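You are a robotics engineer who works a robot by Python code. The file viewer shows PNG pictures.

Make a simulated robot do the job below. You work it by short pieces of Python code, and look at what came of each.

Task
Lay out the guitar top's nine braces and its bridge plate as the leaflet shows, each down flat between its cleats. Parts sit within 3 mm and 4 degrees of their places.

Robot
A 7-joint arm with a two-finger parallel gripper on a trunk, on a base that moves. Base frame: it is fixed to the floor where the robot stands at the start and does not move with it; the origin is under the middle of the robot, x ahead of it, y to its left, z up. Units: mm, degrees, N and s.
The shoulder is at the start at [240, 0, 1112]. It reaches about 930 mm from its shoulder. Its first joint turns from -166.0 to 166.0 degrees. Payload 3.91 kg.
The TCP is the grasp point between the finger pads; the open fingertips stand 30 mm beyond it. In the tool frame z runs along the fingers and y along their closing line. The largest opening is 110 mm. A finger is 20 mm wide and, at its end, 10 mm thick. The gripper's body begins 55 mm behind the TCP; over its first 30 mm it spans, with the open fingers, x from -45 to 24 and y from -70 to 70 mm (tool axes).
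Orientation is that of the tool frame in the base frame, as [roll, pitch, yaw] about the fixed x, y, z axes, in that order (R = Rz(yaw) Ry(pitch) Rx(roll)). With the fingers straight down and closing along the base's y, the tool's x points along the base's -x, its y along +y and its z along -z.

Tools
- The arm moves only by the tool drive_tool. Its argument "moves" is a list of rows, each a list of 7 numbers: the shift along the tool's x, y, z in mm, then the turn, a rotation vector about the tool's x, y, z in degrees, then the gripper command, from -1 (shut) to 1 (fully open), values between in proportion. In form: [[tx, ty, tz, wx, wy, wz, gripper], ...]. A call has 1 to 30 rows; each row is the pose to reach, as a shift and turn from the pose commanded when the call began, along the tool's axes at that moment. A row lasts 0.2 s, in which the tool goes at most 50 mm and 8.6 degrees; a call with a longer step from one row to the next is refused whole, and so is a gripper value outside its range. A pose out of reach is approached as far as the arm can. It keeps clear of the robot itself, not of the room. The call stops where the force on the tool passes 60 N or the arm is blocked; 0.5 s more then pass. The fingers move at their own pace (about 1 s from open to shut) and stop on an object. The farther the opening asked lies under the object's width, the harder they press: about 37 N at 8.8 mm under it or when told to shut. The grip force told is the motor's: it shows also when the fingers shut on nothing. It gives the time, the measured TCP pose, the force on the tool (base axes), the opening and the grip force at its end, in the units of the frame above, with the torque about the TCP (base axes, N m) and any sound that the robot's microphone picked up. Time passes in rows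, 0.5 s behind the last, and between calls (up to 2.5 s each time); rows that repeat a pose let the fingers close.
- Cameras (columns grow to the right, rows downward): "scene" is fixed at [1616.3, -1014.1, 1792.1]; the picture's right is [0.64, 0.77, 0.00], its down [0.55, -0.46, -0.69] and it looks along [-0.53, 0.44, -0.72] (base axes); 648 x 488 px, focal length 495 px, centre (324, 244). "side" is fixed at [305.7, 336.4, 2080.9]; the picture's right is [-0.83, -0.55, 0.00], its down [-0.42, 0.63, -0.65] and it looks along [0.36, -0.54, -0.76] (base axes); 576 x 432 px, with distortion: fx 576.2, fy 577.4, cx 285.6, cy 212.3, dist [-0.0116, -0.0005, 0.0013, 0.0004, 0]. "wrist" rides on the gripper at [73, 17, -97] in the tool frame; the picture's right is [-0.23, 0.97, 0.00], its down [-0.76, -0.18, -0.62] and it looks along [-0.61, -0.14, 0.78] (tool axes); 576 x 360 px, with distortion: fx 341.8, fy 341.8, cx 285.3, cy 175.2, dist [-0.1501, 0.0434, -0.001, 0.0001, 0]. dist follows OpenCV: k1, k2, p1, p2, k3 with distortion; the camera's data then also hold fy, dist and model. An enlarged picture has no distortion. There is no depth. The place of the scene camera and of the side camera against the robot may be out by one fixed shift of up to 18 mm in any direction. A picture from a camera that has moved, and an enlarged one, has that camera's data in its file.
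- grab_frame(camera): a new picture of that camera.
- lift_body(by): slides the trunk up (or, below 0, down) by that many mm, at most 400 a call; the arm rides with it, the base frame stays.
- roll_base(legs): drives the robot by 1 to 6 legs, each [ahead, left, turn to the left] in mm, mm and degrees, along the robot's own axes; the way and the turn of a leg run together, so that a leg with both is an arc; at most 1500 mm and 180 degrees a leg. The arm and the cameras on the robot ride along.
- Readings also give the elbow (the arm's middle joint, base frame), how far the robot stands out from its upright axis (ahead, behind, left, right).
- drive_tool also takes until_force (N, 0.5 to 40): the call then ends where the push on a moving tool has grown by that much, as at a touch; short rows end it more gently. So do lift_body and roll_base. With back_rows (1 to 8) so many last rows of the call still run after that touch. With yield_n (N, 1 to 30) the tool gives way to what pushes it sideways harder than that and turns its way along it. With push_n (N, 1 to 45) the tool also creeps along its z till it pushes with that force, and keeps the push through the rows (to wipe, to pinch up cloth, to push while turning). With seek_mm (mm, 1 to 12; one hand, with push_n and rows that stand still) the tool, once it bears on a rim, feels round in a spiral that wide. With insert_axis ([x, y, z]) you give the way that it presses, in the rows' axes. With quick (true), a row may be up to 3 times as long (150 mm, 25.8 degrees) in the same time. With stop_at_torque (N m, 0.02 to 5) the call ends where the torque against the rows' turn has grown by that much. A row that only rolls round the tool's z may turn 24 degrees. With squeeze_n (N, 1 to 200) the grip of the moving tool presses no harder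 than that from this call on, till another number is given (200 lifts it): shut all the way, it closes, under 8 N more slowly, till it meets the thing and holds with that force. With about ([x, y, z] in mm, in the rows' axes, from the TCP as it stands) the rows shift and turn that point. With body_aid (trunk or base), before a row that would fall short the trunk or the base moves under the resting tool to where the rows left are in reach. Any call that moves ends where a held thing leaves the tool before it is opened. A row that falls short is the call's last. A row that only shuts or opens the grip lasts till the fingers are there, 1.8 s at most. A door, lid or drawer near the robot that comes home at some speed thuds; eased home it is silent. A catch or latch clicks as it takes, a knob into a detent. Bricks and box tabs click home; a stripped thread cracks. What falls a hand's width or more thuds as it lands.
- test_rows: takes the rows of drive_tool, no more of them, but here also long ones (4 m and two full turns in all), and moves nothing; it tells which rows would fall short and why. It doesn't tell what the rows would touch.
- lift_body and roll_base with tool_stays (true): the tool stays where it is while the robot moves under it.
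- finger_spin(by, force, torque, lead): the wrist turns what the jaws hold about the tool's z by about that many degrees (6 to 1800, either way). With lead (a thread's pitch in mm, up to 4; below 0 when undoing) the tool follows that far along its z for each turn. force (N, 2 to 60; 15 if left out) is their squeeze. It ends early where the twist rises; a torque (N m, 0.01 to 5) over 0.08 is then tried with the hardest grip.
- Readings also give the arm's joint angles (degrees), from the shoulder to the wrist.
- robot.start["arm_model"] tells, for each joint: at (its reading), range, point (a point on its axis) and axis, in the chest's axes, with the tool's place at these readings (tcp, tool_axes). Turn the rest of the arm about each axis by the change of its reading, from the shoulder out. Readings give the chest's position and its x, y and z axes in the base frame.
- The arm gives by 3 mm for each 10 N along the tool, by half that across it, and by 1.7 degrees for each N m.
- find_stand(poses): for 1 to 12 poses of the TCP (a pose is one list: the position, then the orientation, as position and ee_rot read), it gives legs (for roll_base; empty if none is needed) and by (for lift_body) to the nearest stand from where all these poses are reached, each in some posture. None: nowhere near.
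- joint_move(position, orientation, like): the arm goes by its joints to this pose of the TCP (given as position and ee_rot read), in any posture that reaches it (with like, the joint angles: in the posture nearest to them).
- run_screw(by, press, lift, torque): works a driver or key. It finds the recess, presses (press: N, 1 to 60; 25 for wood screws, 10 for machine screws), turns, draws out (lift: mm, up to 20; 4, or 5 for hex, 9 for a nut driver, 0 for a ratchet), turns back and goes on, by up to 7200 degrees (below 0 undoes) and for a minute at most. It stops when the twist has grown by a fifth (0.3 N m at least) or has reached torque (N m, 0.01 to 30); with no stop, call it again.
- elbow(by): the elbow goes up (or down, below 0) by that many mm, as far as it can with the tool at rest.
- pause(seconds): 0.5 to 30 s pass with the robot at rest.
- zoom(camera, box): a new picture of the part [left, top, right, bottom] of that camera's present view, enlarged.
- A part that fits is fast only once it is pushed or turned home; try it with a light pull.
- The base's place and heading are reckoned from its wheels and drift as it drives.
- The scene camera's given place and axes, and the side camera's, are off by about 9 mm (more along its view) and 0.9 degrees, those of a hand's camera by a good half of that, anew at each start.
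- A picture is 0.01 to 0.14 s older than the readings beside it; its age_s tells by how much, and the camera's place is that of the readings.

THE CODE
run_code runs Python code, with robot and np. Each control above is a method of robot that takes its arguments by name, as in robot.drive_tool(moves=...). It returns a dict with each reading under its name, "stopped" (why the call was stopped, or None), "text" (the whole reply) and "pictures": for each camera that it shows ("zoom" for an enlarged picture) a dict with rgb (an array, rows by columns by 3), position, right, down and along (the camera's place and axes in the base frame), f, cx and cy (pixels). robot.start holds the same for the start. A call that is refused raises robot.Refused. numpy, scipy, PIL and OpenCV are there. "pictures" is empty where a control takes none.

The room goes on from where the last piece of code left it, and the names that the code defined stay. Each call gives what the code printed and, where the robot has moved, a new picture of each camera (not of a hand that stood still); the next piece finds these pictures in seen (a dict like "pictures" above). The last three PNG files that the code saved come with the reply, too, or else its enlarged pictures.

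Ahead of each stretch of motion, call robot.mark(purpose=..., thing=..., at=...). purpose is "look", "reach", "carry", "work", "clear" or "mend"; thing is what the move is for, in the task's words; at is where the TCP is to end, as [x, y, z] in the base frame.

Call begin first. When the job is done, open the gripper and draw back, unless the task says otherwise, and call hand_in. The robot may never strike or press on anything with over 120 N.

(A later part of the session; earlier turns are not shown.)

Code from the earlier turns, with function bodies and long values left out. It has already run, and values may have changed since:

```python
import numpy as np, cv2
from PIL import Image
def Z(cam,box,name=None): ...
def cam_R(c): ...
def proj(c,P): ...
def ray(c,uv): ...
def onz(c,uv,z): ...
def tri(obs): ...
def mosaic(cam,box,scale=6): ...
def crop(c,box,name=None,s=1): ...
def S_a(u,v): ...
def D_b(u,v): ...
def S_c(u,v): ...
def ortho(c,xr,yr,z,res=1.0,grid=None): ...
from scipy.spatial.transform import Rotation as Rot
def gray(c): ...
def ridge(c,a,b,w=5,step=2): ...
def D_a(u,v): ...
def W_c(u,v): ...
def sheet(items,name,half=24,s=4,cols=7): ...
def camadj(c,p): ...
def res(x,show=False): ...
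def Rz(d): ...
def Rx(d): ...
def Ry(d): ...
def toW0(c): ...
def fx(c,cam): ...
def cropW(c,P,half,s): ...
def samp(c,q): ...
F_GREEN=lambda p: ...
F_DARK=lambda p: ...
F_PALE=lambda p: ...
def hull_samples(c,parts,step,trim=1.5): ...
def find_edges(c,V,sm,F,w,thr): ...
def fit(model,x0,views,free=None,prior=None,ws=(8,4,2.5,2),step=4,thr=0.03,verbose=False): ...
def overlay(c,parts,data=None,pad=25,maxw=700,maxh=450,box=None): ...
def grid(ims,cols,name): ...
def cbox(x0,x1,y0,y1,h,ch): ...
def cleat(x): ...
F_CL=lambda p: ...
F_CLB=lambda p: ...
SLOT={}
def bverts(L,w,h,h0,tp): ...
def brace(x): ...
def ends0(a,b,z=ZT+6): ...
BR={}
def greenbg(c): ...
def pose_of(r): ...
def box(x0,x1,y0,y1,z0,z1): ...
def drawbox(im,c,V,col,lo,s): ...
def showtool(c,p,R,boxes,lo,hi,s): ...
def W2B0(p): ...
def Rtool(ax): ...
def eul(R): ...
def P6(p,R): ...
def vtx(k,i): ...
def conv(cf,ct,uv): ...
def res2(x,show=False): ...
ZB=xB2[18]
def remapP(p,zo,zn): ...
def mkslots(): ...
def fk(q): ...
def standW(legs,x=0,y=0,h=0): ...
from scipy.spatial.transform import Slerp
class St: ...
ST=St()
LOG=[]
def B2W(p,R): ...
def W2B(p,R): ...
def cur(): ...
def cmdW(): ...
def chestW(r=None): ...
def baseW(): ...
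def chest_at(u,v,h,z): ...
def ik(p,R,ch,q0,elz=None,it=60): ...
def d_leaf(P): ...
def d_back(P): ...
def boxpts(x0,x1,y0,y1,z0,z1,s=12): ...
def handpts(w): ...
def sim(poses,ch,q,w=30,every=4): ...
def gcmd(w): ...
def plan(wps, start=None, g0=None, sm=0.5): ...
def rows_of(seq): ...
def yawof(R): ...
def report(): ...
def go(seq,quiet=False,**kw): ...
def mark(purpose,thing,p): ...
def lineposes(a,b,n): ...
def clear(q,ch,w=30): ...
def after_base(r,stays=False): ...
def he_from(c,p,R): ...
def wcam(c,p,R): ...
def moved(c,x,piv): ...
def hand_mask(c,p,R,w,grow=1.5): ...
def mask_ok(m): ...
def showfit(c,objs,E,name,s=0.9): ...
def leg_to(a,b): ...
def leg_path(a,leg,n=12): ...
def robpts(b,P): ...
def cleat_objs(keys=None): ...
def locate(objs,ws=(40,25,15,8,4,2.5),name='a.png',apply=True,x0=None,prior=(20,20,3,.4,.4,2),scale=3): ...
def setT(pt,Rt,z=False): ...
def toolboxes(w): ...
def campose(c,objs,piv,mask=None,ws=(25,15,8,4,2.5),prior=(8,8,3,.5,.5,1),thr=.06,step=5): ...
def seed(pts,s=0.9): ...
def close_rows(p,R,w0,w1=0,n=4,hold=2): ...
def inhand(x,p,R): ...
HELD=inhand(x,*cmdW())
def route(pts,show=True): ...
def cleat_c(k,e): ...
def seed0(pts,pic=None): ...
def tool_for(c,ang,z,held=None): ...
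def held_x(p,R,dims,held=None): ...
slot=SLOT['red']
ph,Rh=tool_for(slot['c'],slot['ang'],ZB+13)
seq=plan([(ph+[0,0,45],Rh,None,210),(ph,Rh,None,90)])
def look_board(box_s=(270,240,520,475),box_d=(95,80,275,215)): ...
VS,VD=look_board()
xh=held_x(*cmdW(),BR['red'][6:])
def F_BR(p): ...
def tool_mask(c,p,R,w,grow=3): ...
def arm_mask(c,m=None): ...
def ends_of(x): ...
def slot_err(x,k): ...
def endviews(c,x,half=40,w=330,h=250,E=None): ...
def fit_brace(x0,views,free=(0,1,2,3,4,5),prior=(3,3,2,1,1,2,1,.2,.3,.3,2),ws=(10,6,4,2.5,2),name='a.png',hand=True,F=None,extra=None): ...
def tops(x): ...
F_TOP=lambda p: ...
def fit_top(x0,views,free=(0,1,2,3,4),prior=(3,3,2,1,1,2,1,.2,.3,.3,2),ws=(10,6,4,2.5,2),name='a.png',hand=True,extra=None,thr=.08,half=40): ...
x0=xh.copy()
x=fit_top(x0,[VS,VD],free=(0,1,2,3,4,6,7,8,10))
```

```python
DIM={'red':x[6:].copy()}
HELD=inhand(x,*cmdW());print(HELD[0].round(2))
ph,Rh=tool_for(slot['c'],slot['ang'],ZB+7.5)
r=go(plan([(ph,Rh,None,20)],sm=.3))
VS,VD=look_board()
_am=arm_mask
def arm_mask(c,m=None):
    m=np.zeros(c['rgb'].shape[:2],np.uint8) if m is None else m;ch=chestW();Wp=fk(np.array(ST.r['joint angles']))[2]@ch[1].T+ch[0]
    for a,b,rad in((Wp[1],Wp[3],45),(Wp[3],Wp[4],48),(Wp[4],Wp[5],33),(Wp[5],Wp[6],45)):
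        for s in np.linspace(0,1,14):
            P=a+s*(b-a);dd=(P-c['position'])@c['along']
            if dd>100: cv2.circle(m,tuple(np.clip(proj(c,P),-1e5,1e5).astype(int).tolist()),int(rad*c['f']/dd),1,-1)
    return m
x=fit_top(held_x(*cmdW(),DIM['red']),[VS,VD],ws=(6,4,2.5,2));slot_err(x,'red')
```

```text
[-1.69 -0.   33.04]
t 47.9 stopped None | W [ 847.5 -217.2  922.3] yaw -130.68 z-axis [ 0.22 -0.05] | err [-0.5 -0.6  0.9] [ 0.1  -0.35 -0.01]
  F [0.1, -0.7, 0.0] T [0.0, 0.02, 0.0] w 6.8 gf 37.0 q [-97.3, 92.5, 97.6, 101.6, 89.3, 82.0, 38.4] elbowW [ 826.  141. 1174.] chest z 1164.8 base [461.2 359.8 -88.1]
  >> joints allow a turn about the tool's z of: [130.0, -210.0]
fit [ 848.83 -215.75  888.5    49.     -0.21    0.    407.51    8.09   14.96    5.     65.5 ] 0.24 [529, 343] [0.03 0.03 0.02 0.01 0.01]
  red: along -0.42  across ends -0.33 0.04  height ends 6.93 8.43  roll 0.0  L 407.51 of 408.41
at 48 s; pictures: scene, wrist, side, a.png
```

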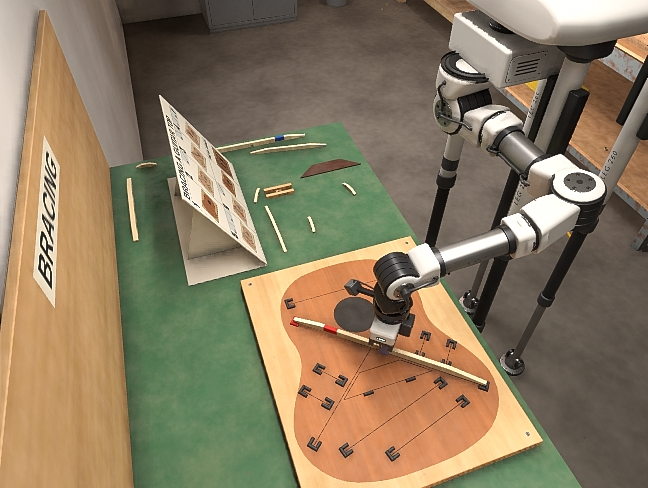

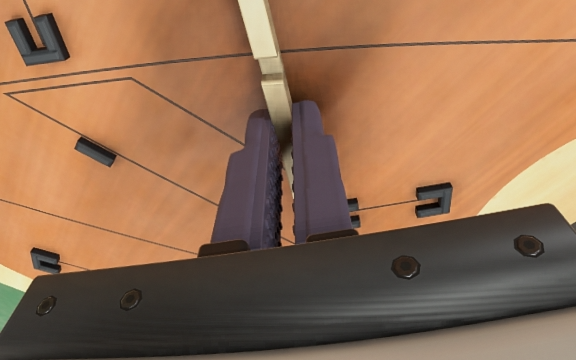

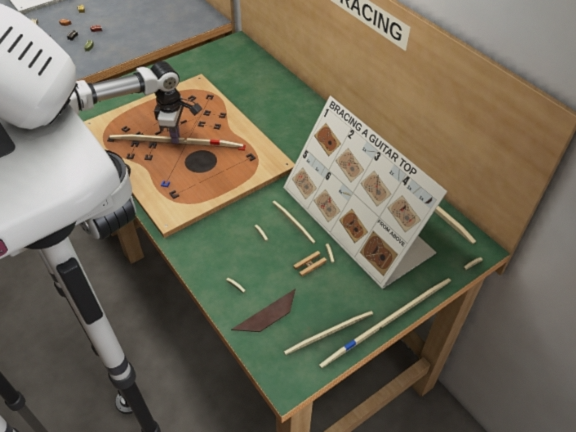

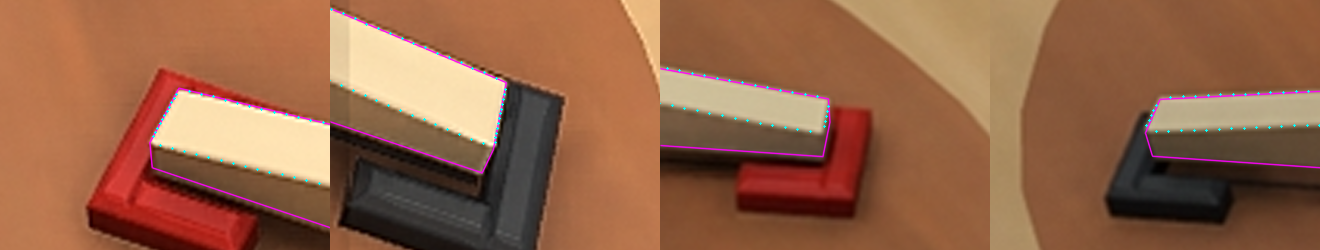

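```python
def lower(x,k,over=2.0,force=6,ang=None,n=4):
    s=SLOT[k];p,R=cmdW();dp=np.array([*(s['c']-x[:2]),0]);dy=(s['ang']-x[3]+90)%180-90;Rn=Rz(dy)@R
    h=x[2]-ZB;seq=[]
    for i in range(1,n+1):
        f=min(1,i/2.) if h>9 else 1
        seq.append((p+dp*f+[0,0,-(h+over)*i/n],Rz(dy*f)@R,ST.g))
    return go(seq,until_force=force)
r=lower(x,'red')
VS,VD=look_board()
x1=x.copy();x1[2]=ZB;x1[4]=0
x=fit_top(x1,[VS,VD],ws=(8,4,2.5,2));slot_err(x,'red')
```

```text
t 49.5 stopped stopped in row 4: the force on the tool changed by as much as was asked; the commanded pose now lies on the row's line, as far along as the tool got | W [ 848.6 -216.5  915.3] yaw -130.78 z-axis [ 0.02 -0.28] | err [0. 0. 0.] [0. 0. 0.]
  F [-0.3, -0.5, 0.4] T [-0.05, 0.08, 0.03] w 6.8 gf 37.4 q [-97.5, 91.9, 98.1, 101.5, 89.8, 81.4, 38.6] elbowW [ 826.  139. 1174.] chest z 1164.7 base [461.2 359.8 -88.1]
  >> joints allow a turn about the tool's z of: [130.0, -210.0]
  >> stopped in row 4: the force on the tool changed by as much as was asked; the commanded pose now lies on the row's line, as far along as the tool got
fit [ 849.01 -214.95  881.66   48.97    0.08    0.    407.51    8.09   14.96    5.     65.5 ] 0.22 [527, 344] [0.03 0.03 0.02 0.01 0.01]
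  red: along 0.29  across ends 0.16 0.31  height ends 1.14 0.55  roll 0.0  L 407.51 of 408.41
at 50 s; pictures: scene, wrist, side, a.png
```

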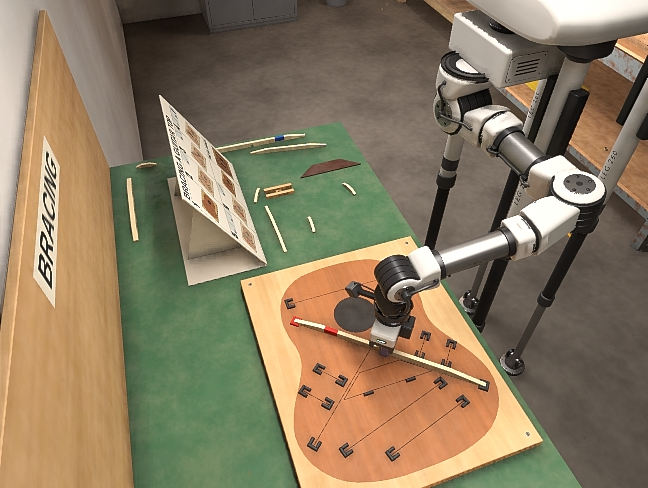

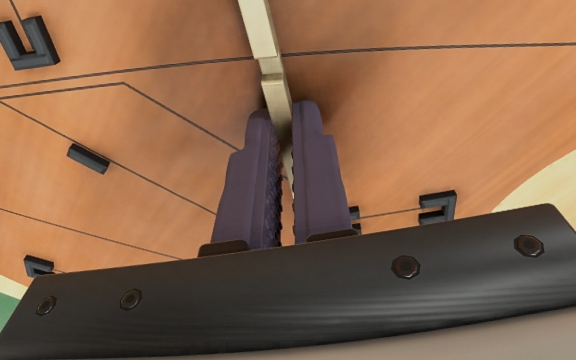

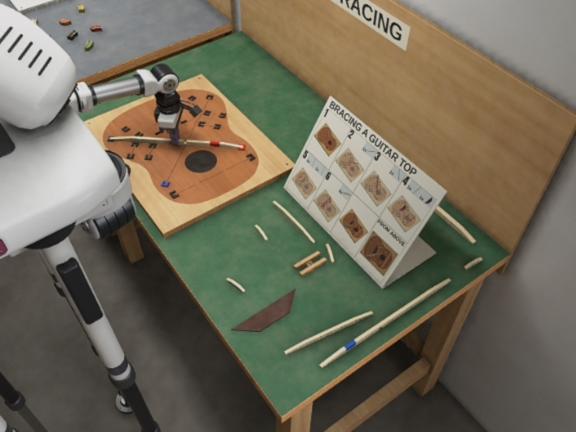

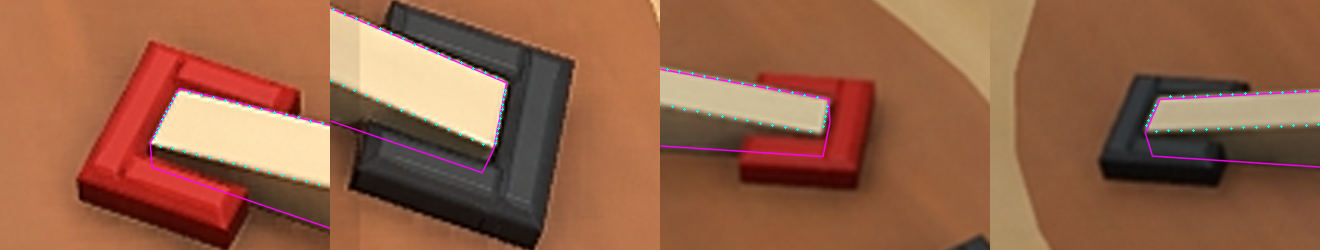

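```python
def go(seq,quiet=False,**kw):
    while seq:
        part,seq=seq[:30],seq[30:];st=cmdW()
        r=robot.drive_tool(moves=rows_of(part),**kw);ST.r=r;ST.g=part[-1][2];LOG.append(r['text'])
        if r['stopped']:
            L=[st]+[s[:2] for s in part];pm=cur()[0];best=None
            for a,b in zip(L[:-1],L[1:]):
                d_=b[0]-a[0];t=np.clip((pm-a[0])@d_/(d_@d_+1e-9),0,1);P=a[0]+t*d_;e=np.linalg.norm(P-pm)
                if best is None or e<best[0]: best=(e,P,Slerp([0,1],Rot.from_matrix(np.array([a[1],b[1]])))(t).as_matrix())
            ST.cmd=W2B(best[1],best[2]) if best[0]<3 else pose_of(r);break
        ST.cmd=W2B(*part[-1][:2])
    if not quiet or r['stopped']: report()
    return r
def release(w,up=35,thing=''):
    p,R=cmdW();mark('clear',thing,p+[0,0,up])
    return [(p,R,gcmd(w))]*3
def check(seq,w=30):
    q=np.array(ST.r['joint angles']);ch=chestW();mn={};emax=0;qs=[]
    for p,R,g in seq:
        q,e=ik(p,R,ch,q);c=clear(q,ch,w);emax=max(emax,e);qs.append(q)
        for k in('upper','fore','hand'): mn[k]=np.minimum(mn.get(k,9999),c[k]).tolist()
    print('rows',len(seq),'clear',mn,'ik err',round(emax,1),'q end',q.round(0),'q range',np.min(qs,0).round(0),np.max(qs,0).round(0),'|',robot.test_rows(moves=rows_of(seq[:30]))['text'])
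p,R=cmdW();b=BR['blue'];Rg=Rtool(b[3]);pg=np.array([b[0],b[1],896.])
seq=release(22,thing='red X brace')+plan([(p+[0,0,35],R,None,120)],g0=gcmd(22),sm=.3)
seq_all=[(p,R,gcmd(22))]*3+plan([(p+[0,0,55],R,None,130),(pg+[40,6,75],Rg,gcmd(30),235),(pg+[0,0,45],Rg,None,130)],g0=gcmd(22))
check(seq_all)
r=go(seq_all[:6],quiet=True) if False else None
```

```text
rows 27 clear {'upper': [232, 434], 'fore': [149, 352], 'hand': [57, 293]} ik err 0.0 q end [ 11.  94.  98.  71.  84.  84. -78.] q range [-98.  92.  92.  71.  83.  81. -80.] [ 11.  99.  98. 127.  90.  85.  39.] | every row is in reach
at 50 s; pictures: scene, wrist, side
```

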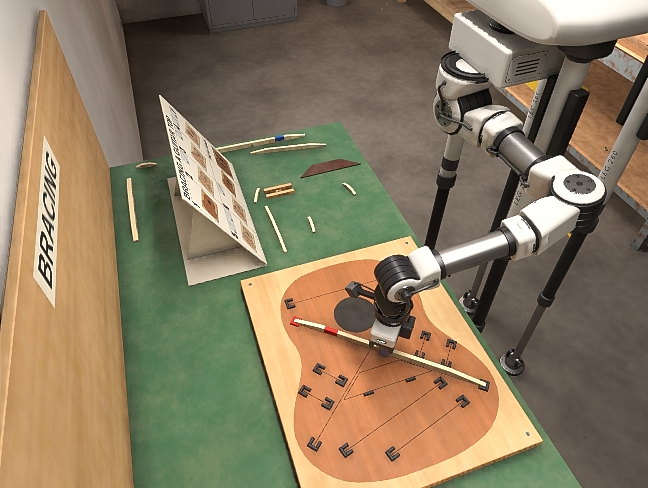

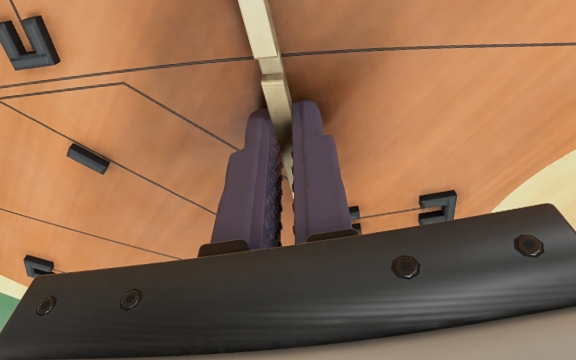

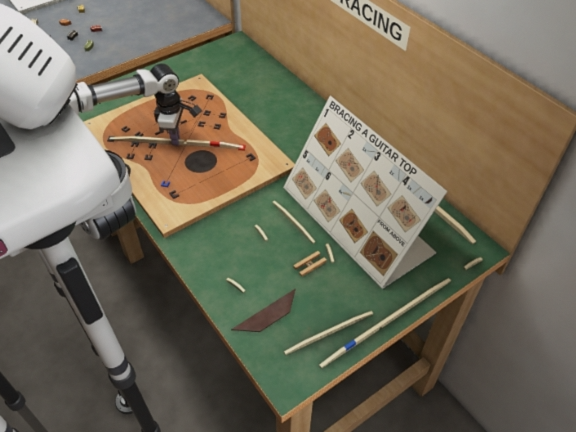

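```python
def letgo(thing,w=22):
    p,R=cmdW();mark('clear',thing,p);return go([(p,R,gcmd(w))],quiet=True)
r=letgo('red X brace');print(r['width'],r['stopped'])
mark('reach','blue X brace',pg)
r=go(seq_all[3:])
VS,VD=look_board()
x1=x.copy();x1[2]=ZB;x1[4]=0
x=fit_top(x1,[VS,VD],ws=(6,4,2.5,2),name='b.png');slot_err(x,'red');PLACED={'red':x}
cc=locate([(brace(BR[k]),F_GREEN) for k in('blue','tone1')],ws=(25,15,8,4,2.5),apply=False,prior=(4,4,1.5,.2,.2,.5))
```

```text
21.8 None
t 55.5 stopped None | W [  27.3 -334.5  942.1] yaw -90.78 z-axis [0.01 0.4 ] | err [-2.2 -0.8  1.1] [ 0.4  -0.01  0.09]
  F [-0.3, 0.6, 0.8] T [-0.03, 0.01, 0.0] w 29.6 gf 0.0 q [11.1, 94.2, 98.7, 70.0, 82.8, 83.4, -78.0] elbowW [ 372. -233. 1185.] chest z 1164.2 base [461.2 359.8 -88.1]
  >> joints allow a turn about the tool's z of: [250.0, -90.0]
fit [ 849.05 -214.98  881.66   48.98    0.09    0.    407.51    8.09   14.96    5.     65.5 ] 0.18 [611, 360] [0.03 0.03 0.02 0.01 0.01]
  red: along 0.29  across ends 0.09 0.29  height ends 1.15 0.54  roll 0.0  L 407.51 of 408.41
seen-read: dp [  3.75 -21.07   4.91] dr [0.02 0.11 0.17] n 427 med 0.08
at 56 s; pictures: scene, wrist, side, b.png, a.png
```

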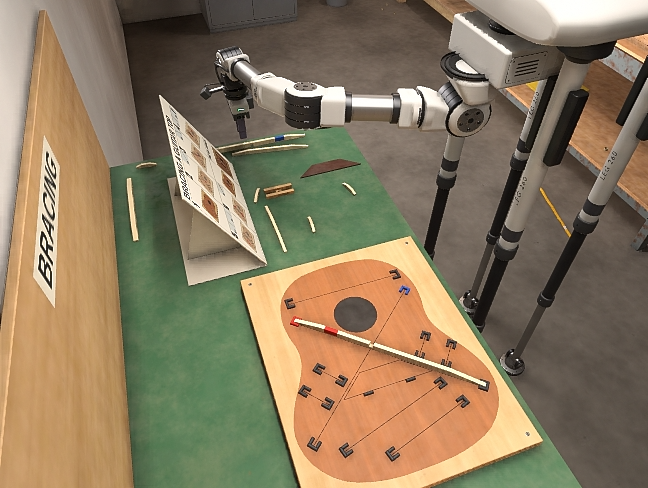

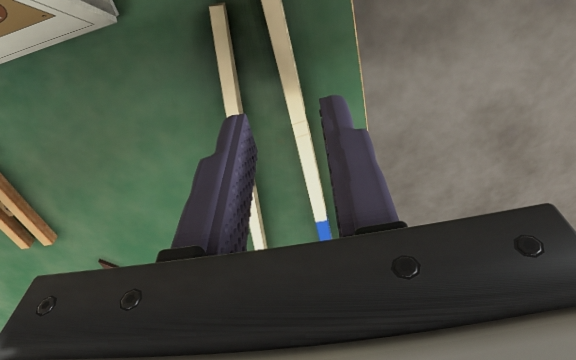

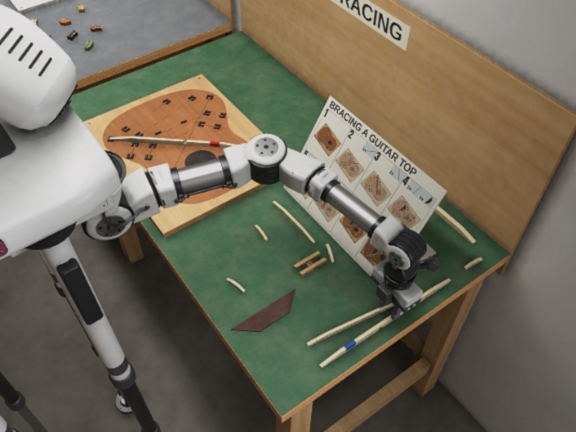

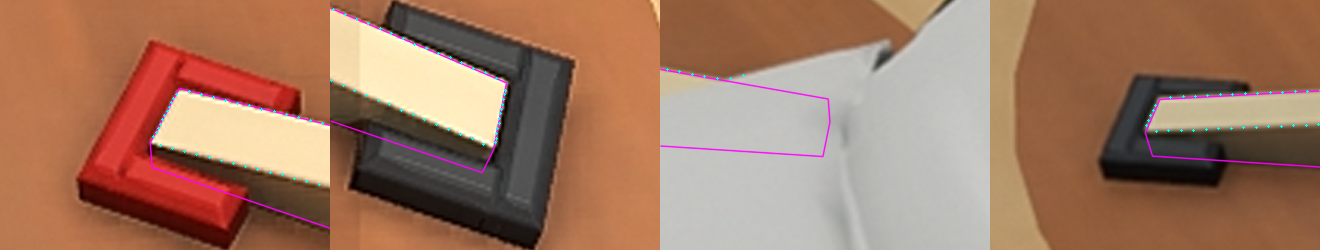

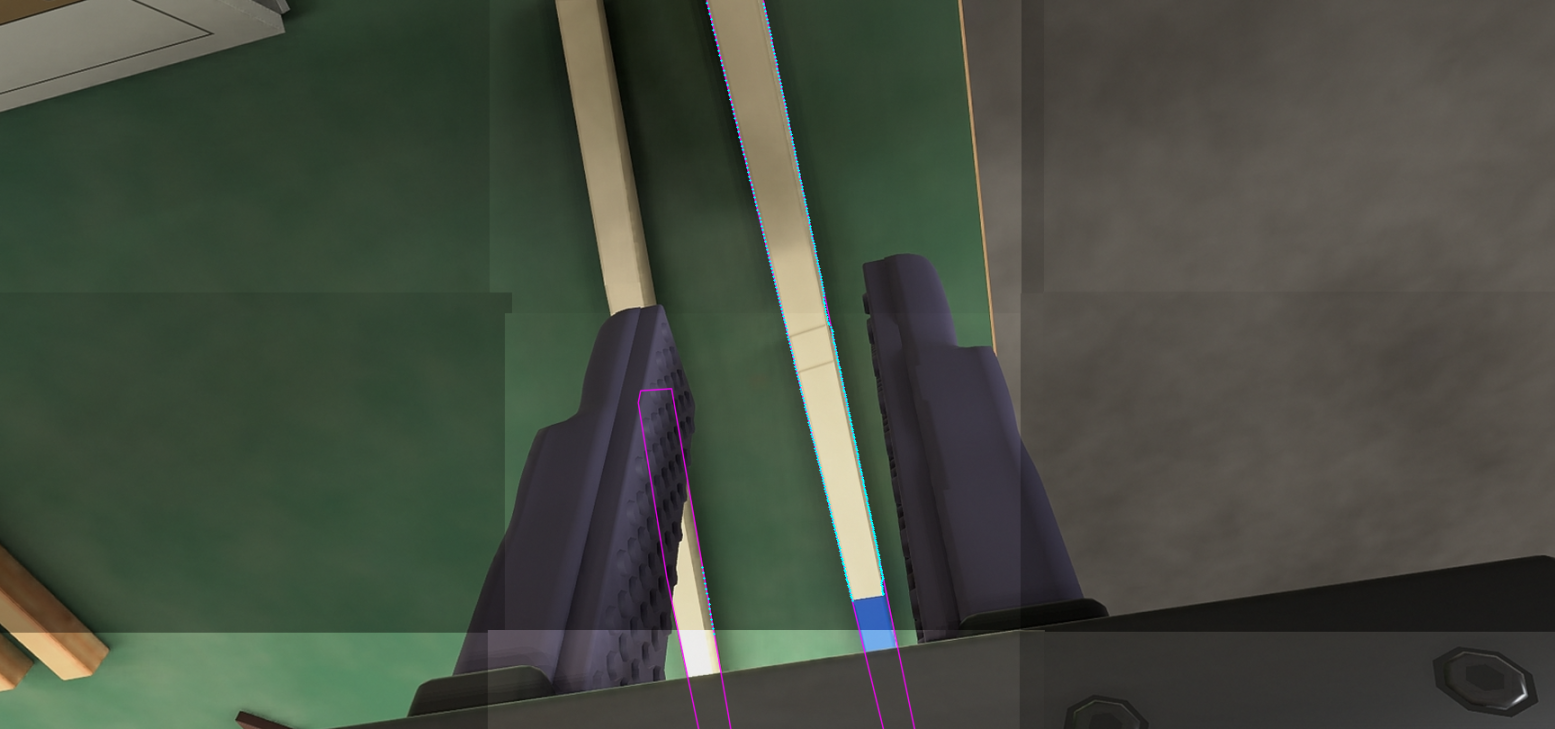

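```python
print(LOG[-1])
ZT=860.7
for k in BR: BR[k][2]=ZT;BR[k][8]+=1;BR[k][9]+=1
DIM['red'][2]+=1;DIM['red'][3]+=1;PLACED['red'][2]-=1;PLACED['red'][8:10]+=1
PS=fx(mosaic('scene',[110,115,380,300]),'scene');PD=fx(mosaic('side',[210,190,500,380]),'side')
showfit(PS,[(brace(BR[k]),None) for k in BR if k!='red'],None,'a.png');showfit(PD,[(brace(BR[k]),None) for k in BR if k!='red'],None,'b.png')
```

```text
t: 55.5
position: [464.1, -383.9, 942.1]
ee_rot: [-180.0, 0.4, -114.1]
contact_force: [-0.3, 0.6, 0.8]
ft_torque: [-0.03, 0.01, 0.0]
width: 29.6
grasp_force: 0.0
joint angles: [11.1, 94.2, 98.7, 70.0, 82.8, 83.4, -78.0]
elbow: [820.4, -427.2, 1184.9]
joints allow a turn about the tool's z of: [250.0, -90.0]
trunk travel left (down, up): [-680.0, 2.0]
robot x, y, heading: [1137.4, 81.9, -111.4]
stands out: [779.0, 340.0, 340.0, 508.0]
chest position: [1081.6, -48.1, 1164.2]
chest axes: [[-0.3679, -0.9299, 0.0], [0.9299, -0.3679, -0.0001], [0.0001, 0.0, 1.0]]
at 56 s; pictures: a.png, b.png
```

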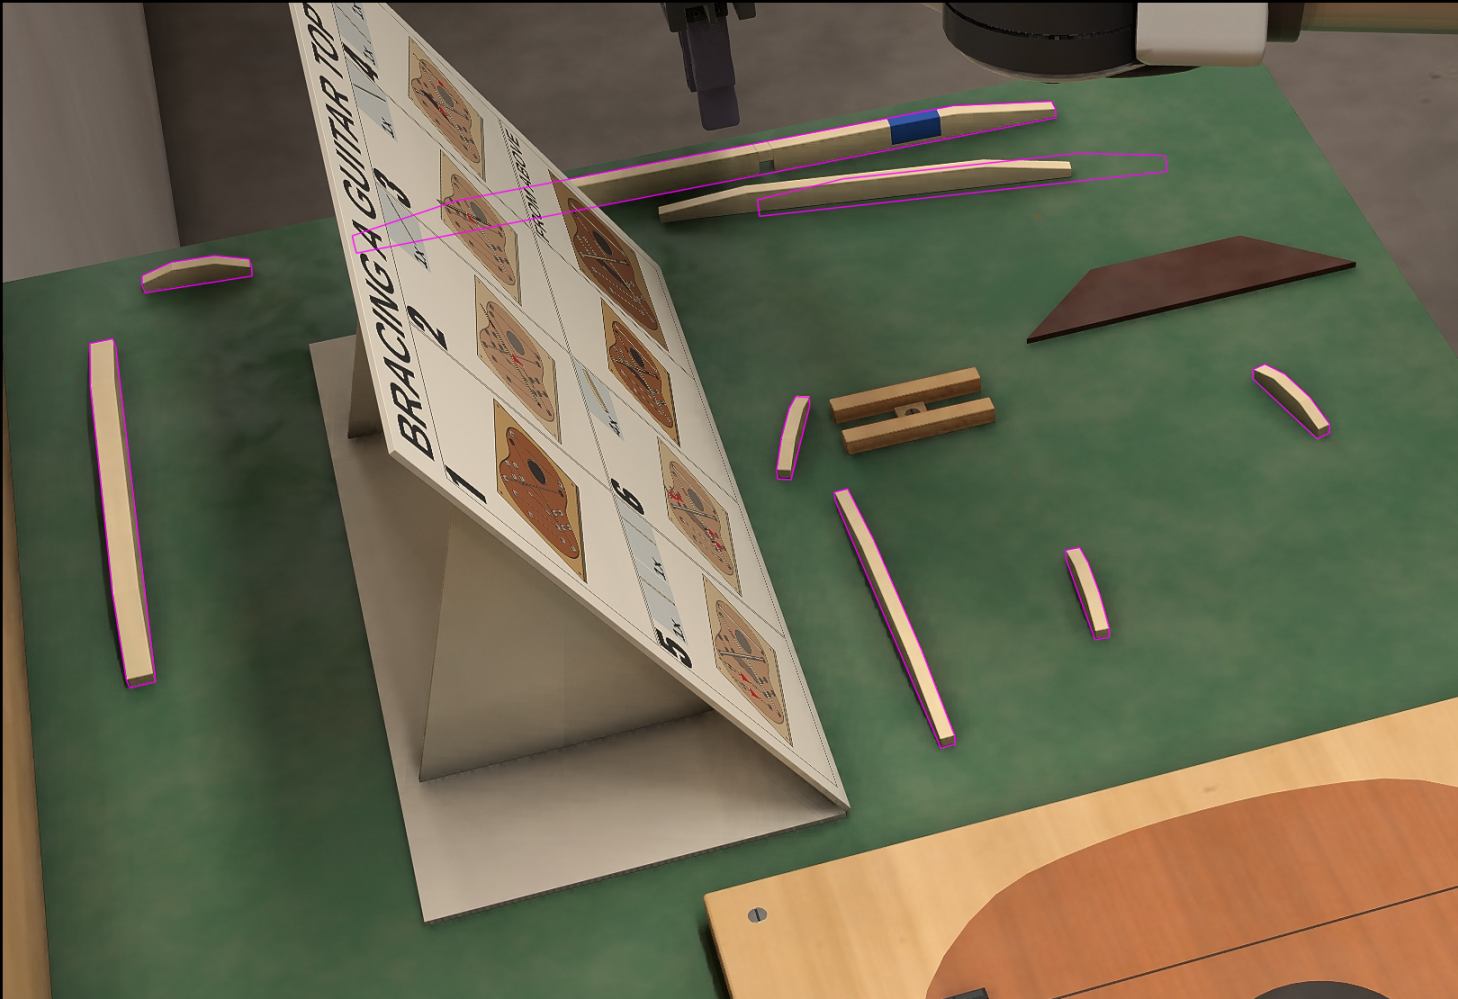

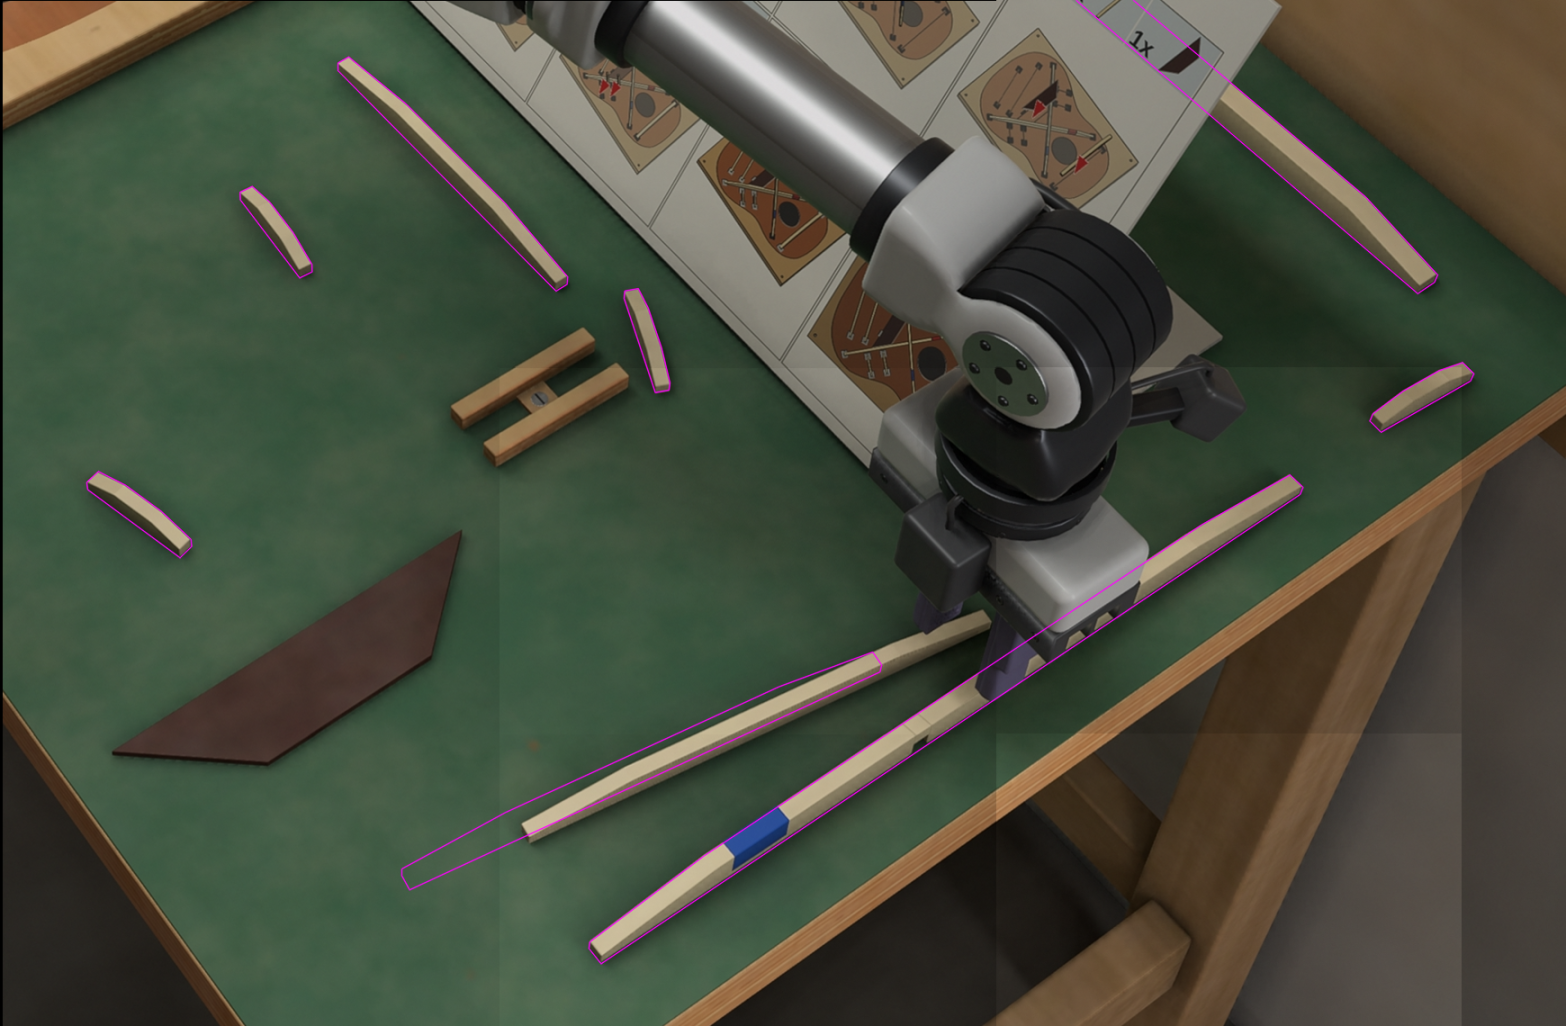

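```python
A=onz(PS,np.array([659,211])/.9,ZT+6);B=onz(PS,np.array([1071,165])/.9,ZT+6);x=BR['tone1'].copy();x[:2]=((A+B)/2)[:2];x[3]=np.degrees(np.arctan2(*(B-A)[1::-1]))
BR['tone1']=fit_top(x,[PS,PD],free=(0,1,3,6,7,10),name=None)
BR['blue']=fit_top(BR['blue'],[PS,PD],free=(0,1,3,7),name=None,ws=(3,2))
cc=locate([(tops(BR[k]),F_TOP) for k in('blue','tone1')],ws=(25,15,8,4,2.5),apply=False,prior=(4,4,1.5,.2,.2,.5))
p,R=ST.last['p'],ST.last['R'];print('tool seen',p.round(2),yawof(R).round(2),'cmd',cmdW()[0].round(2))
grid([showtool(PS,p,R,toolboxes(30),(700,0),(900,200),3),showtool(PD,p,R,toolboxes(30),(980,620),(1180,820),3)],2,'b.png')
```

```text
fit [  74.88 -255.03  860.7    81.11    0.      0.    235.04    7.08   13.91    6.     48.12] 0.15 [230, 252] [0.02 0.08 0.01 0.16 0.03 0.34]
fit [  29.9  -333.81  860.7   -90.9     0.      0.    407.99    8.04   15.89    6.     59.53] 0.26 [300, 334] [0.02 0.06 0.01 0.03]
seen-read: dp [  6.13  -4.13 -13.86] dr [-0.14 -0.02  0.12] n 515 med 0.1
tool seen [  33.45 -338.61  928.24] -90.65 cmd [  29.54 -333.71  941.  ]
at 56 s; pictures: a.png, b.png
```

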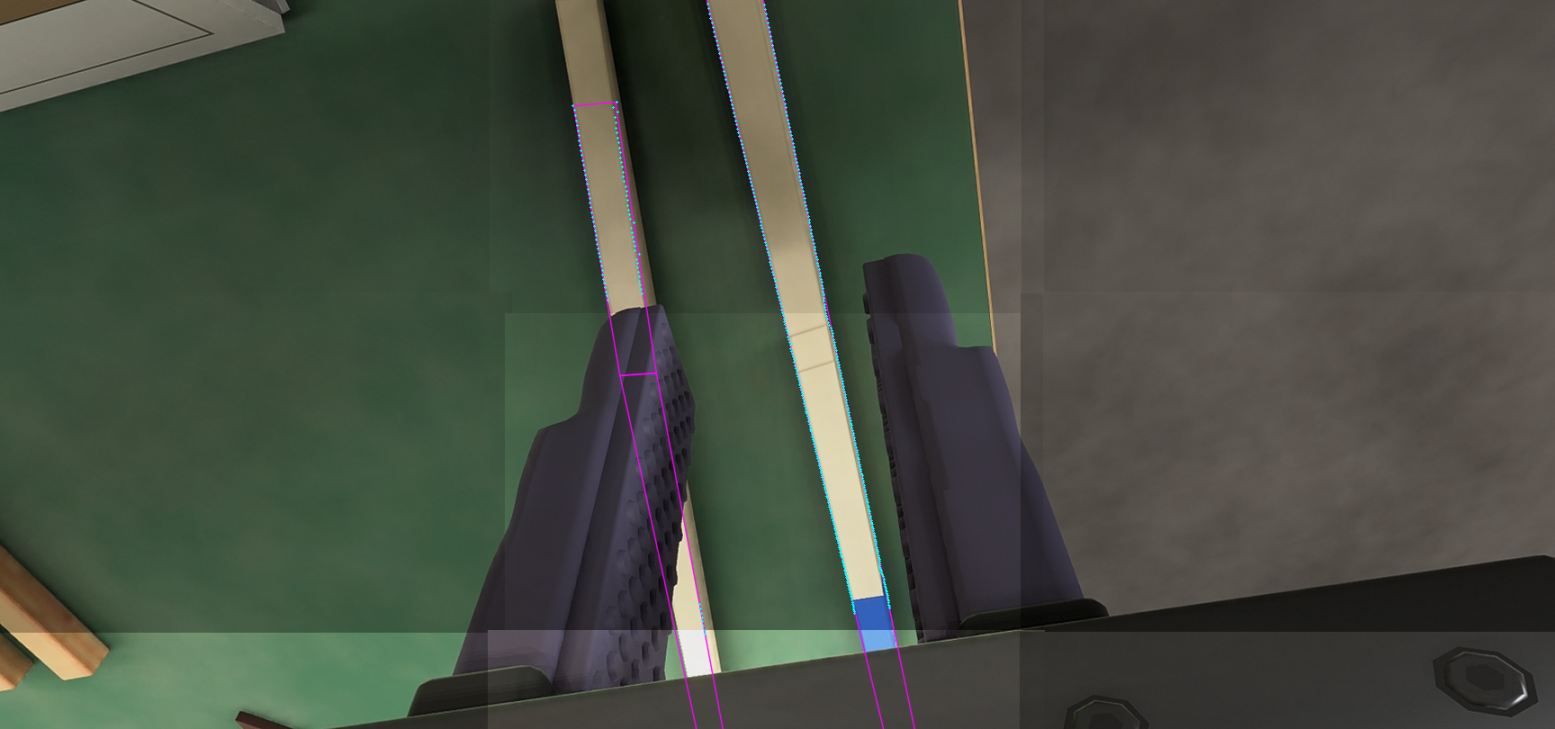

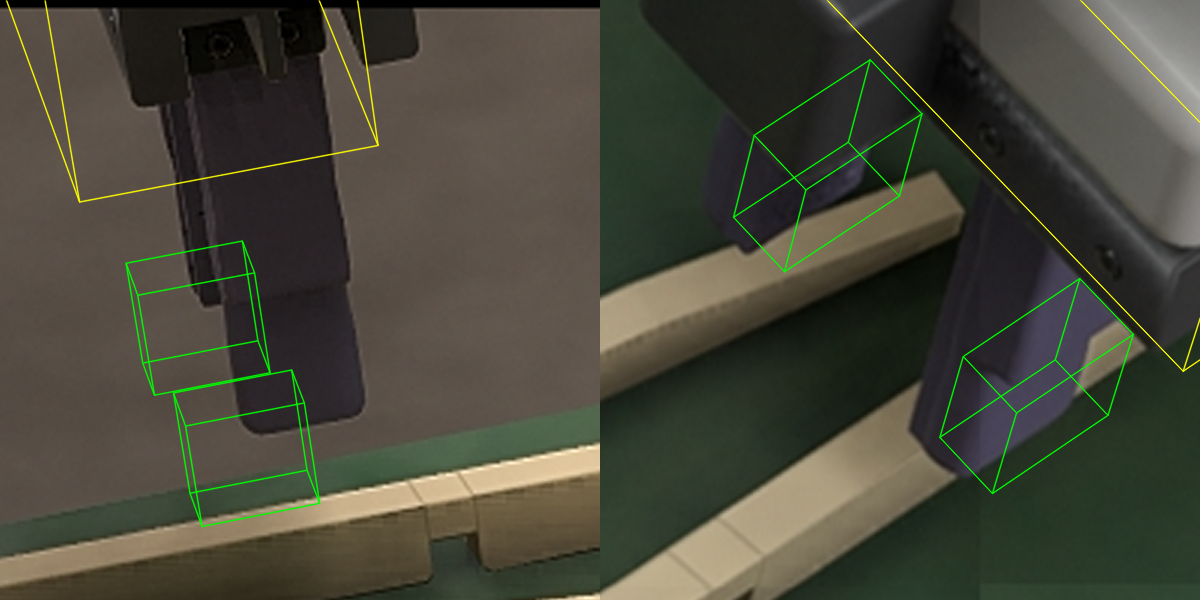

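```python
def bpt(k,s,y,z,x=None):
    x=BR[k] if x is None else x;return x[:3]+Rz(x[3])@[s,y,z]
for uv in [(757,146),(772,143)]: pass
n1=onz(PS,np.array([700+413/3,490/3]),ZT+15.9);n2=onz(PS,np.array([700+466/3,482/3]),ZT+15.9)
s1,s2=[(Rz(-BR['blue'][3])@(n-BR['blue'][:3])).round(2) for n in(n1,n2)];print(s1,s2)
x0=seed([(np.array([106.2,-381.2,867.1]),(284,32)),(bpt('blue',s1[0],0,15.9),(808,331)),(bpt('blue',s2[0],0,15.9),(816,367))])
cc=locate([(brace(BR[k]),F_GREEN) for k in('blue','tone1')],ws=(12,8,4,2.5),apply=False,x0=x0,prior=(2,.5,.3,.1,.1,.3))
p,R=ST.last['p'],ST.last['R'];print('tool seen',p.round(2),yawof(R).round(2),'cmd',cmdW()[0].round(2))
grid([showtool(PS,p,R,toolboxes(30),(700,0),(900,200),3),showtool(PD,p,R,toolboxes(30),(980,620),(1180,820),3)],2,'b.png')
```

```text
[-25.47  -1.08  15.9 ] [-34.63  -0.46  15.9 ]
seed [ 4.91  6.19 -0.37  0.02  0.01 -0.03] 0.6
seen-read: dp [4.89 4.84 0.43] dr [-0.06  0.16  0.14] n 661 med 0.08
tool seen [  32.21 -329.64  942.53] -90.64 cmd [  29.54 -333.71  941.  ]
at 56 s; pictures: a.png, b.png
```

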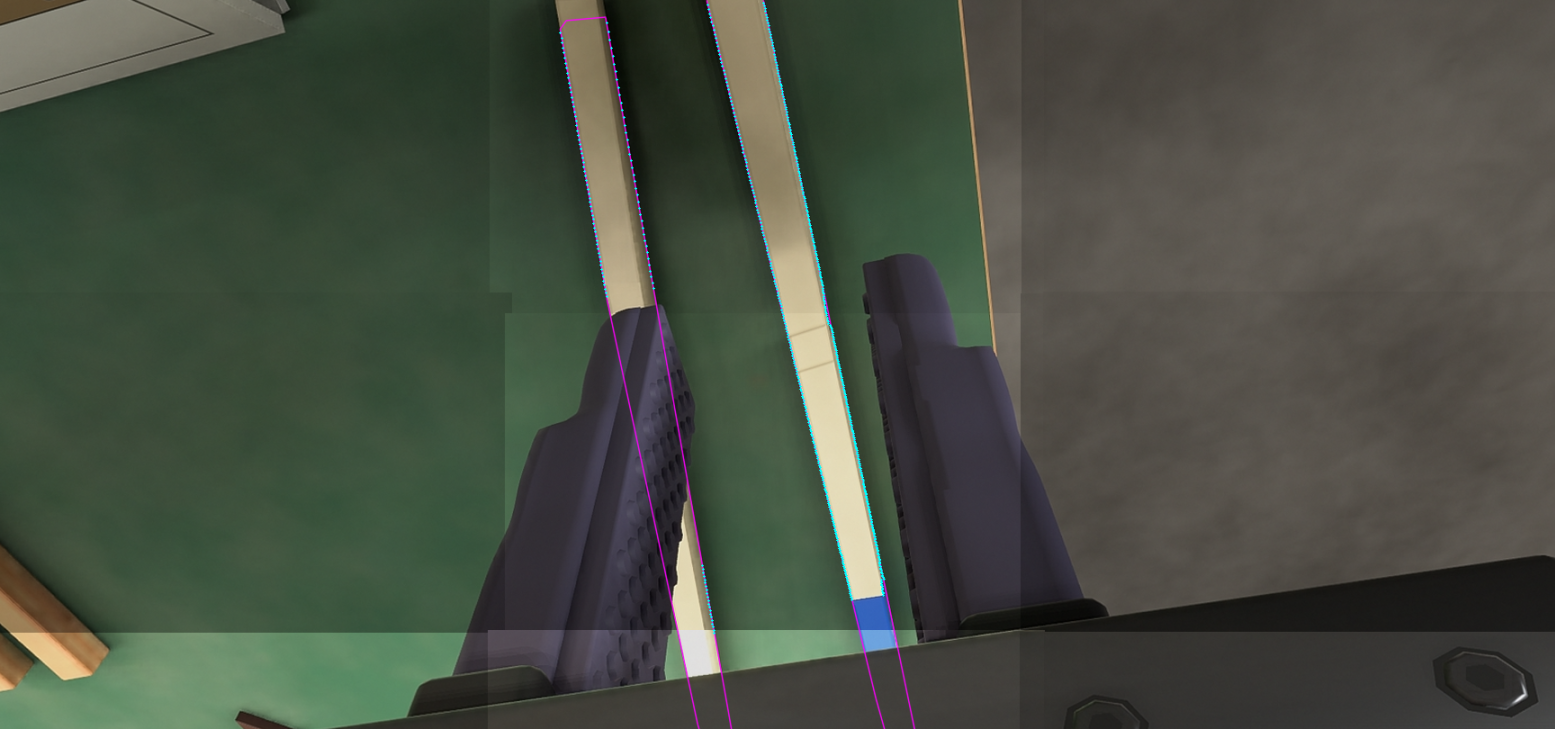

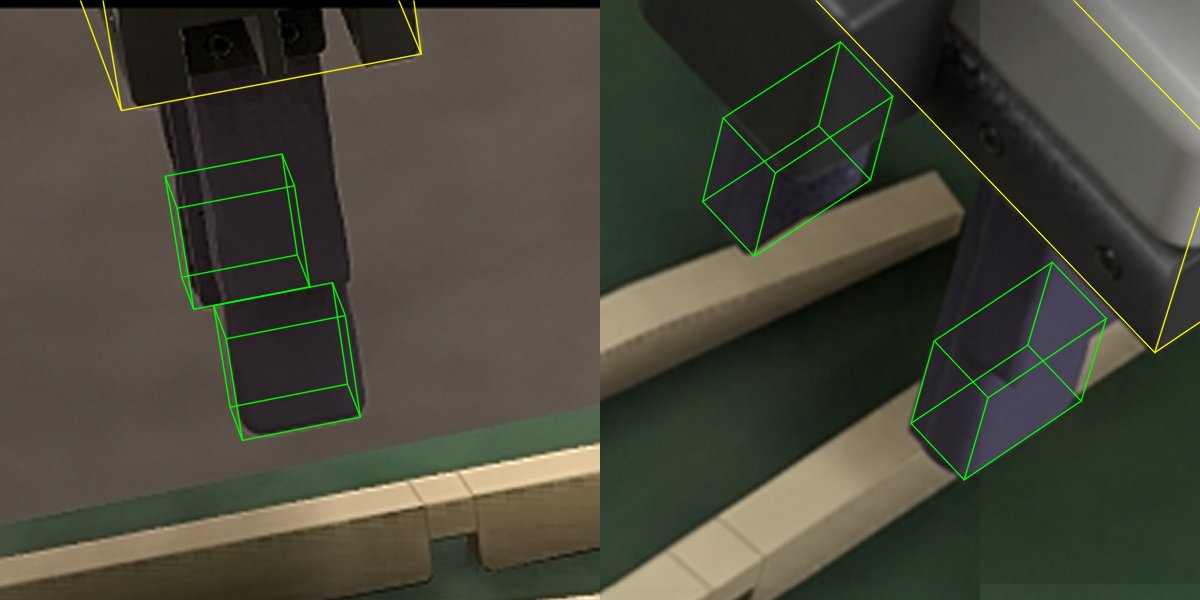

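```python
SC=np.array([.9945,.9945,1])
anch=[(W2B(np.array([960.1,-174.3,1200]),np.eye(3))[0],np.array([960.1,-174.3])),(ST.cmd[0].copy(),np.array([32.3,-329.3]))]
def B2W(p,R): return ST.R@(p*SC)+ST.t,ST.R@R
def W2B(p,R): return ST.R.T@(np.array(p,float)-ST.t)/SC,ST.R.T@R
def rows_of(seq):
    p0_,R0_=ST.cmd;o=[]
    for p,R,g in seq:
        p,R=W2B(p,R);o.append([float(x) for x in np.r_[R0_.T@(p-p0_),np.degrees(Rot.from_matrix(R0_.T@R).as_rotvec()),np.clip(g,-1,1)]])
    return o
def setT(pt,Rt,yaw=True,base=None):
    pb,Rb=base or pose_of(ST.r)
    if yaw: ST.R=Rz(np.degrees(Rot.from_matrix(Rt@(ST.R@Rb).T).as_rotvec())[2])@ST.R
    t=pt-ST.R@(pb*SC);ST.t=np.array([t[0],t[1],ST.t[2]])
def fitT(anch):
    A=np.array([a[:2]*SC[:2] for a,b in anch]);B=np.array([b[:2] for a,b in anch]);a=A-A.mean(0);b=B-B.mean(0)
    th=np.degrees(np.arctan2((a[:,0]*b[:,1]-a[:,1]*b[:,0]).sum(),(a*b).sum()));print('yaw change',round(th-yawof(ST.R),2));ST.R=Rz(th);ST.t[:2]=B.mean(0)-ST.R[:2,:2]@A.mean(0)
    print('resid',(A@ST.R[:2,:2].T+ST.t[:2]-B).round(1).tolist())
fitT(anch);print(cmdW()[0].round(2),yawof(cmdW()[1]))
setT(np.array([32.3,-329.3,941]),None,yaw=False,base=ST.cmd)
b=BR['blue'];pg=np.array([b[0],b[1],894.5]);Rg=Rz(b[3]-yawof(ST.last['R']))@cmdW()[1]
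seq=plan([(pg+[0,0,25],Rg,gcmd(18),70),(pg,Rg,None,60)],sm=.4)+close_rows(pg,Rg,18,0,2,3)
r=go(seq)
PS=fx(mosaic('scene',[200,120,320,170]),'scene');PD=fx(mosaic('side',[300,265,470,375]),'side')
x=fit_top(BR['blue'],[PS,PD],free=(0,1,3),ws=(4,2));HELD=inhand(x,*cmdW());print(HELD[0].round(2));DIM['blue']=x[6:].copy()
```

```text
yaw change -0.24
resid [[-0.9, -0.1], [0.9, 0.1]]
[  33.16 -329.16  941.  ] -91.10413410443897
t 58.7 stopped None | W [  28.4 -334.   895.9] yaw -91.31 z-axis [-0.1  0. ] | err [-1.5 -0.2  1.4] [0.   0.1  0.05]
  F [0.4, -0.2, -0.3] T [0.0, 0.02, 0.03] w 6.9 gf 37.0 q [12.0, 90.6, 101.1, 68.1, 85.2, 79.9, -76.7] elbowW [ 375. -228. 1160.] chest z 1164.2 base [464.4 358.7 -88.3]
  >> mean force: [-0.07, 0.16, 0.0]
  >> joints allow a turn about the tool's z of: [240.0, -90.0]
fit [  31.37 -333.92  860.7   -91.24    0.      0.    407.99    8.04   15.89    6.     59.53] 0.33 [224, 302] [0.02 0.08 0.01]
[ 0.07 -1.48 33.8 ]
at 59 s; pictures: scene, wrist, side, a.png
```

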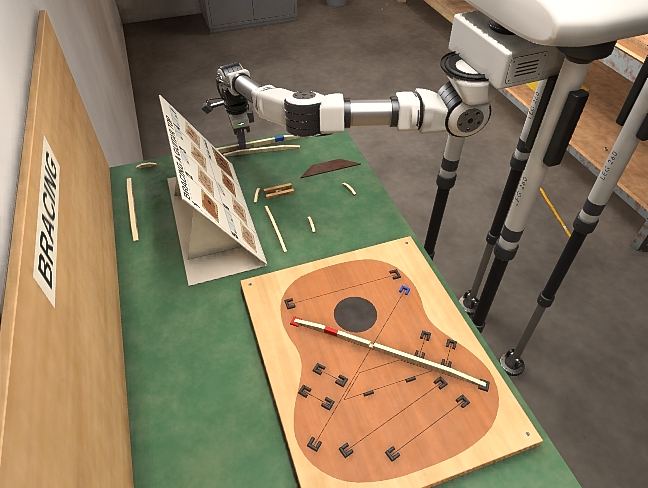

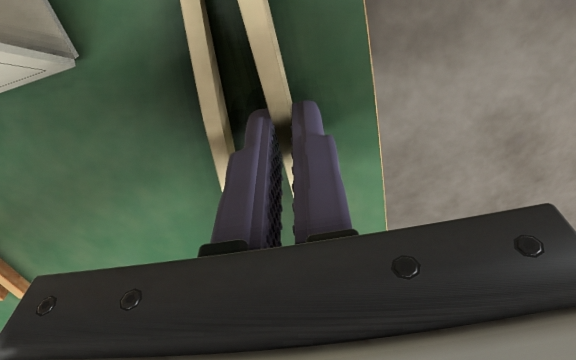

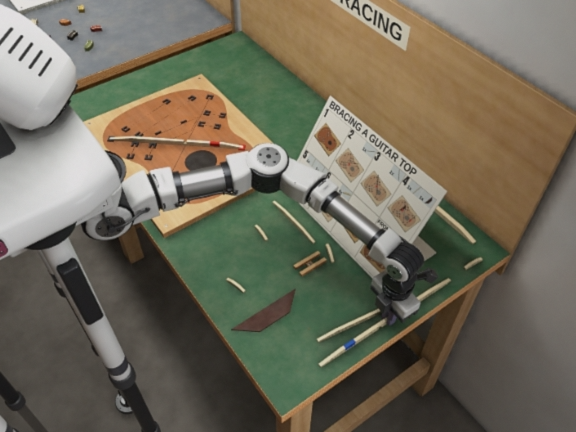

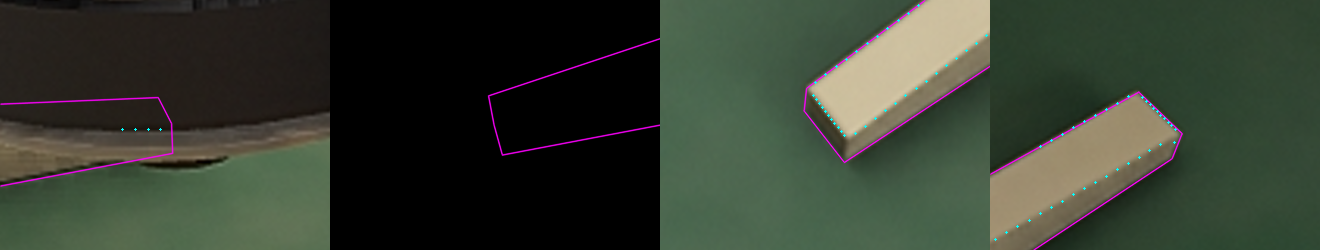

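```python
HELD=(np.array([HELD[0][0],0,HELD[0][2]]),HELD[1])
def check_held(seq,dims):
    o=[]
    for p,R,g in seq:
        x=held_x(p,R,dims);a,b=ends_of(x);P=a+np.linspace(0,1,30)[:,None]*(b-a)+[0,0,8];o.append((d_leaf(P).min()-10,d_back(P).min()-8,P[:,2].min()-8))
    print('held part: leaflet %.0f back board %.0f'%tuple(np.min(o,0)[:2]))
slot=SLOT['blue'];ph,Rh=tool_for(slot['c'],slot['ang'],ZB+21);p,R=cmdW()
seq=plan([(p+[0,0,45],R,None,120),((40,-200,975),R,None,230),((500,-170,985),Rz(28)@R,None,240),(ph+[-20,5,35],Rh,None,240),(ph,Rh,None,100)])
check(seq,8);check_held(seq,DIM['blue'])
mark('carry','blue X brace',ph-[0,0,21])
r=go(seq)
VS,VD=look_board()
x=fit_top(held_x(*cmdW(),DIM['blue']),[VS,VD],extra=brace(PLACED['red']));slot_err(x,'blue')
```

```text
rows 27 clear {'upper': [223, 437], 'fore': [129, 352], 'hand': [65, 293]} ik err 0.0 q end [-91.  95.  98.  95.  86.  82. -43.] q range [ -94.   91.   89.   70.   81.   79. -110.] [ 11. 104. 101. 143.  86.  83. -43.] | every row is in reach
held part: leaflet 16 back board 184
t 64.5 stopped None | W [ 847.2 -259.7  935.9] yaw -49.21 z-axis [0.09 0.21] | err [-1.7  0.6  0.3] [ 0.21 -0.09 -0.06]
  F [-1.1, -0.1, -0.8] T [0.0, -0.02, 0.04] w 6.9 gf 36.8 q [-90.3, 94.2, 97.6, 94.4, 86.5, 82.3, -43.0] elbowW [ 830.   95. 1189.] chest z 1165.5 base [464.4 358.7 -88.3]
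  >> joints allow a turn about the tool's z of: [210.0, -130.0]
fit [ 850.41 -259.7   900.41  -49.07    0.05    0.    407.99    8.04   15.89    6.     59.53] 0.19 [299, 148] [0.04 0.03 0.05 0.01 0.02]
  blue: along 0.47  across ends 1.64 1.43  height ends 19.78 19.40  roll 0.0  L 407.99 of 408.55
at 65 s; pictures: scene, wrist, side, a.png
```

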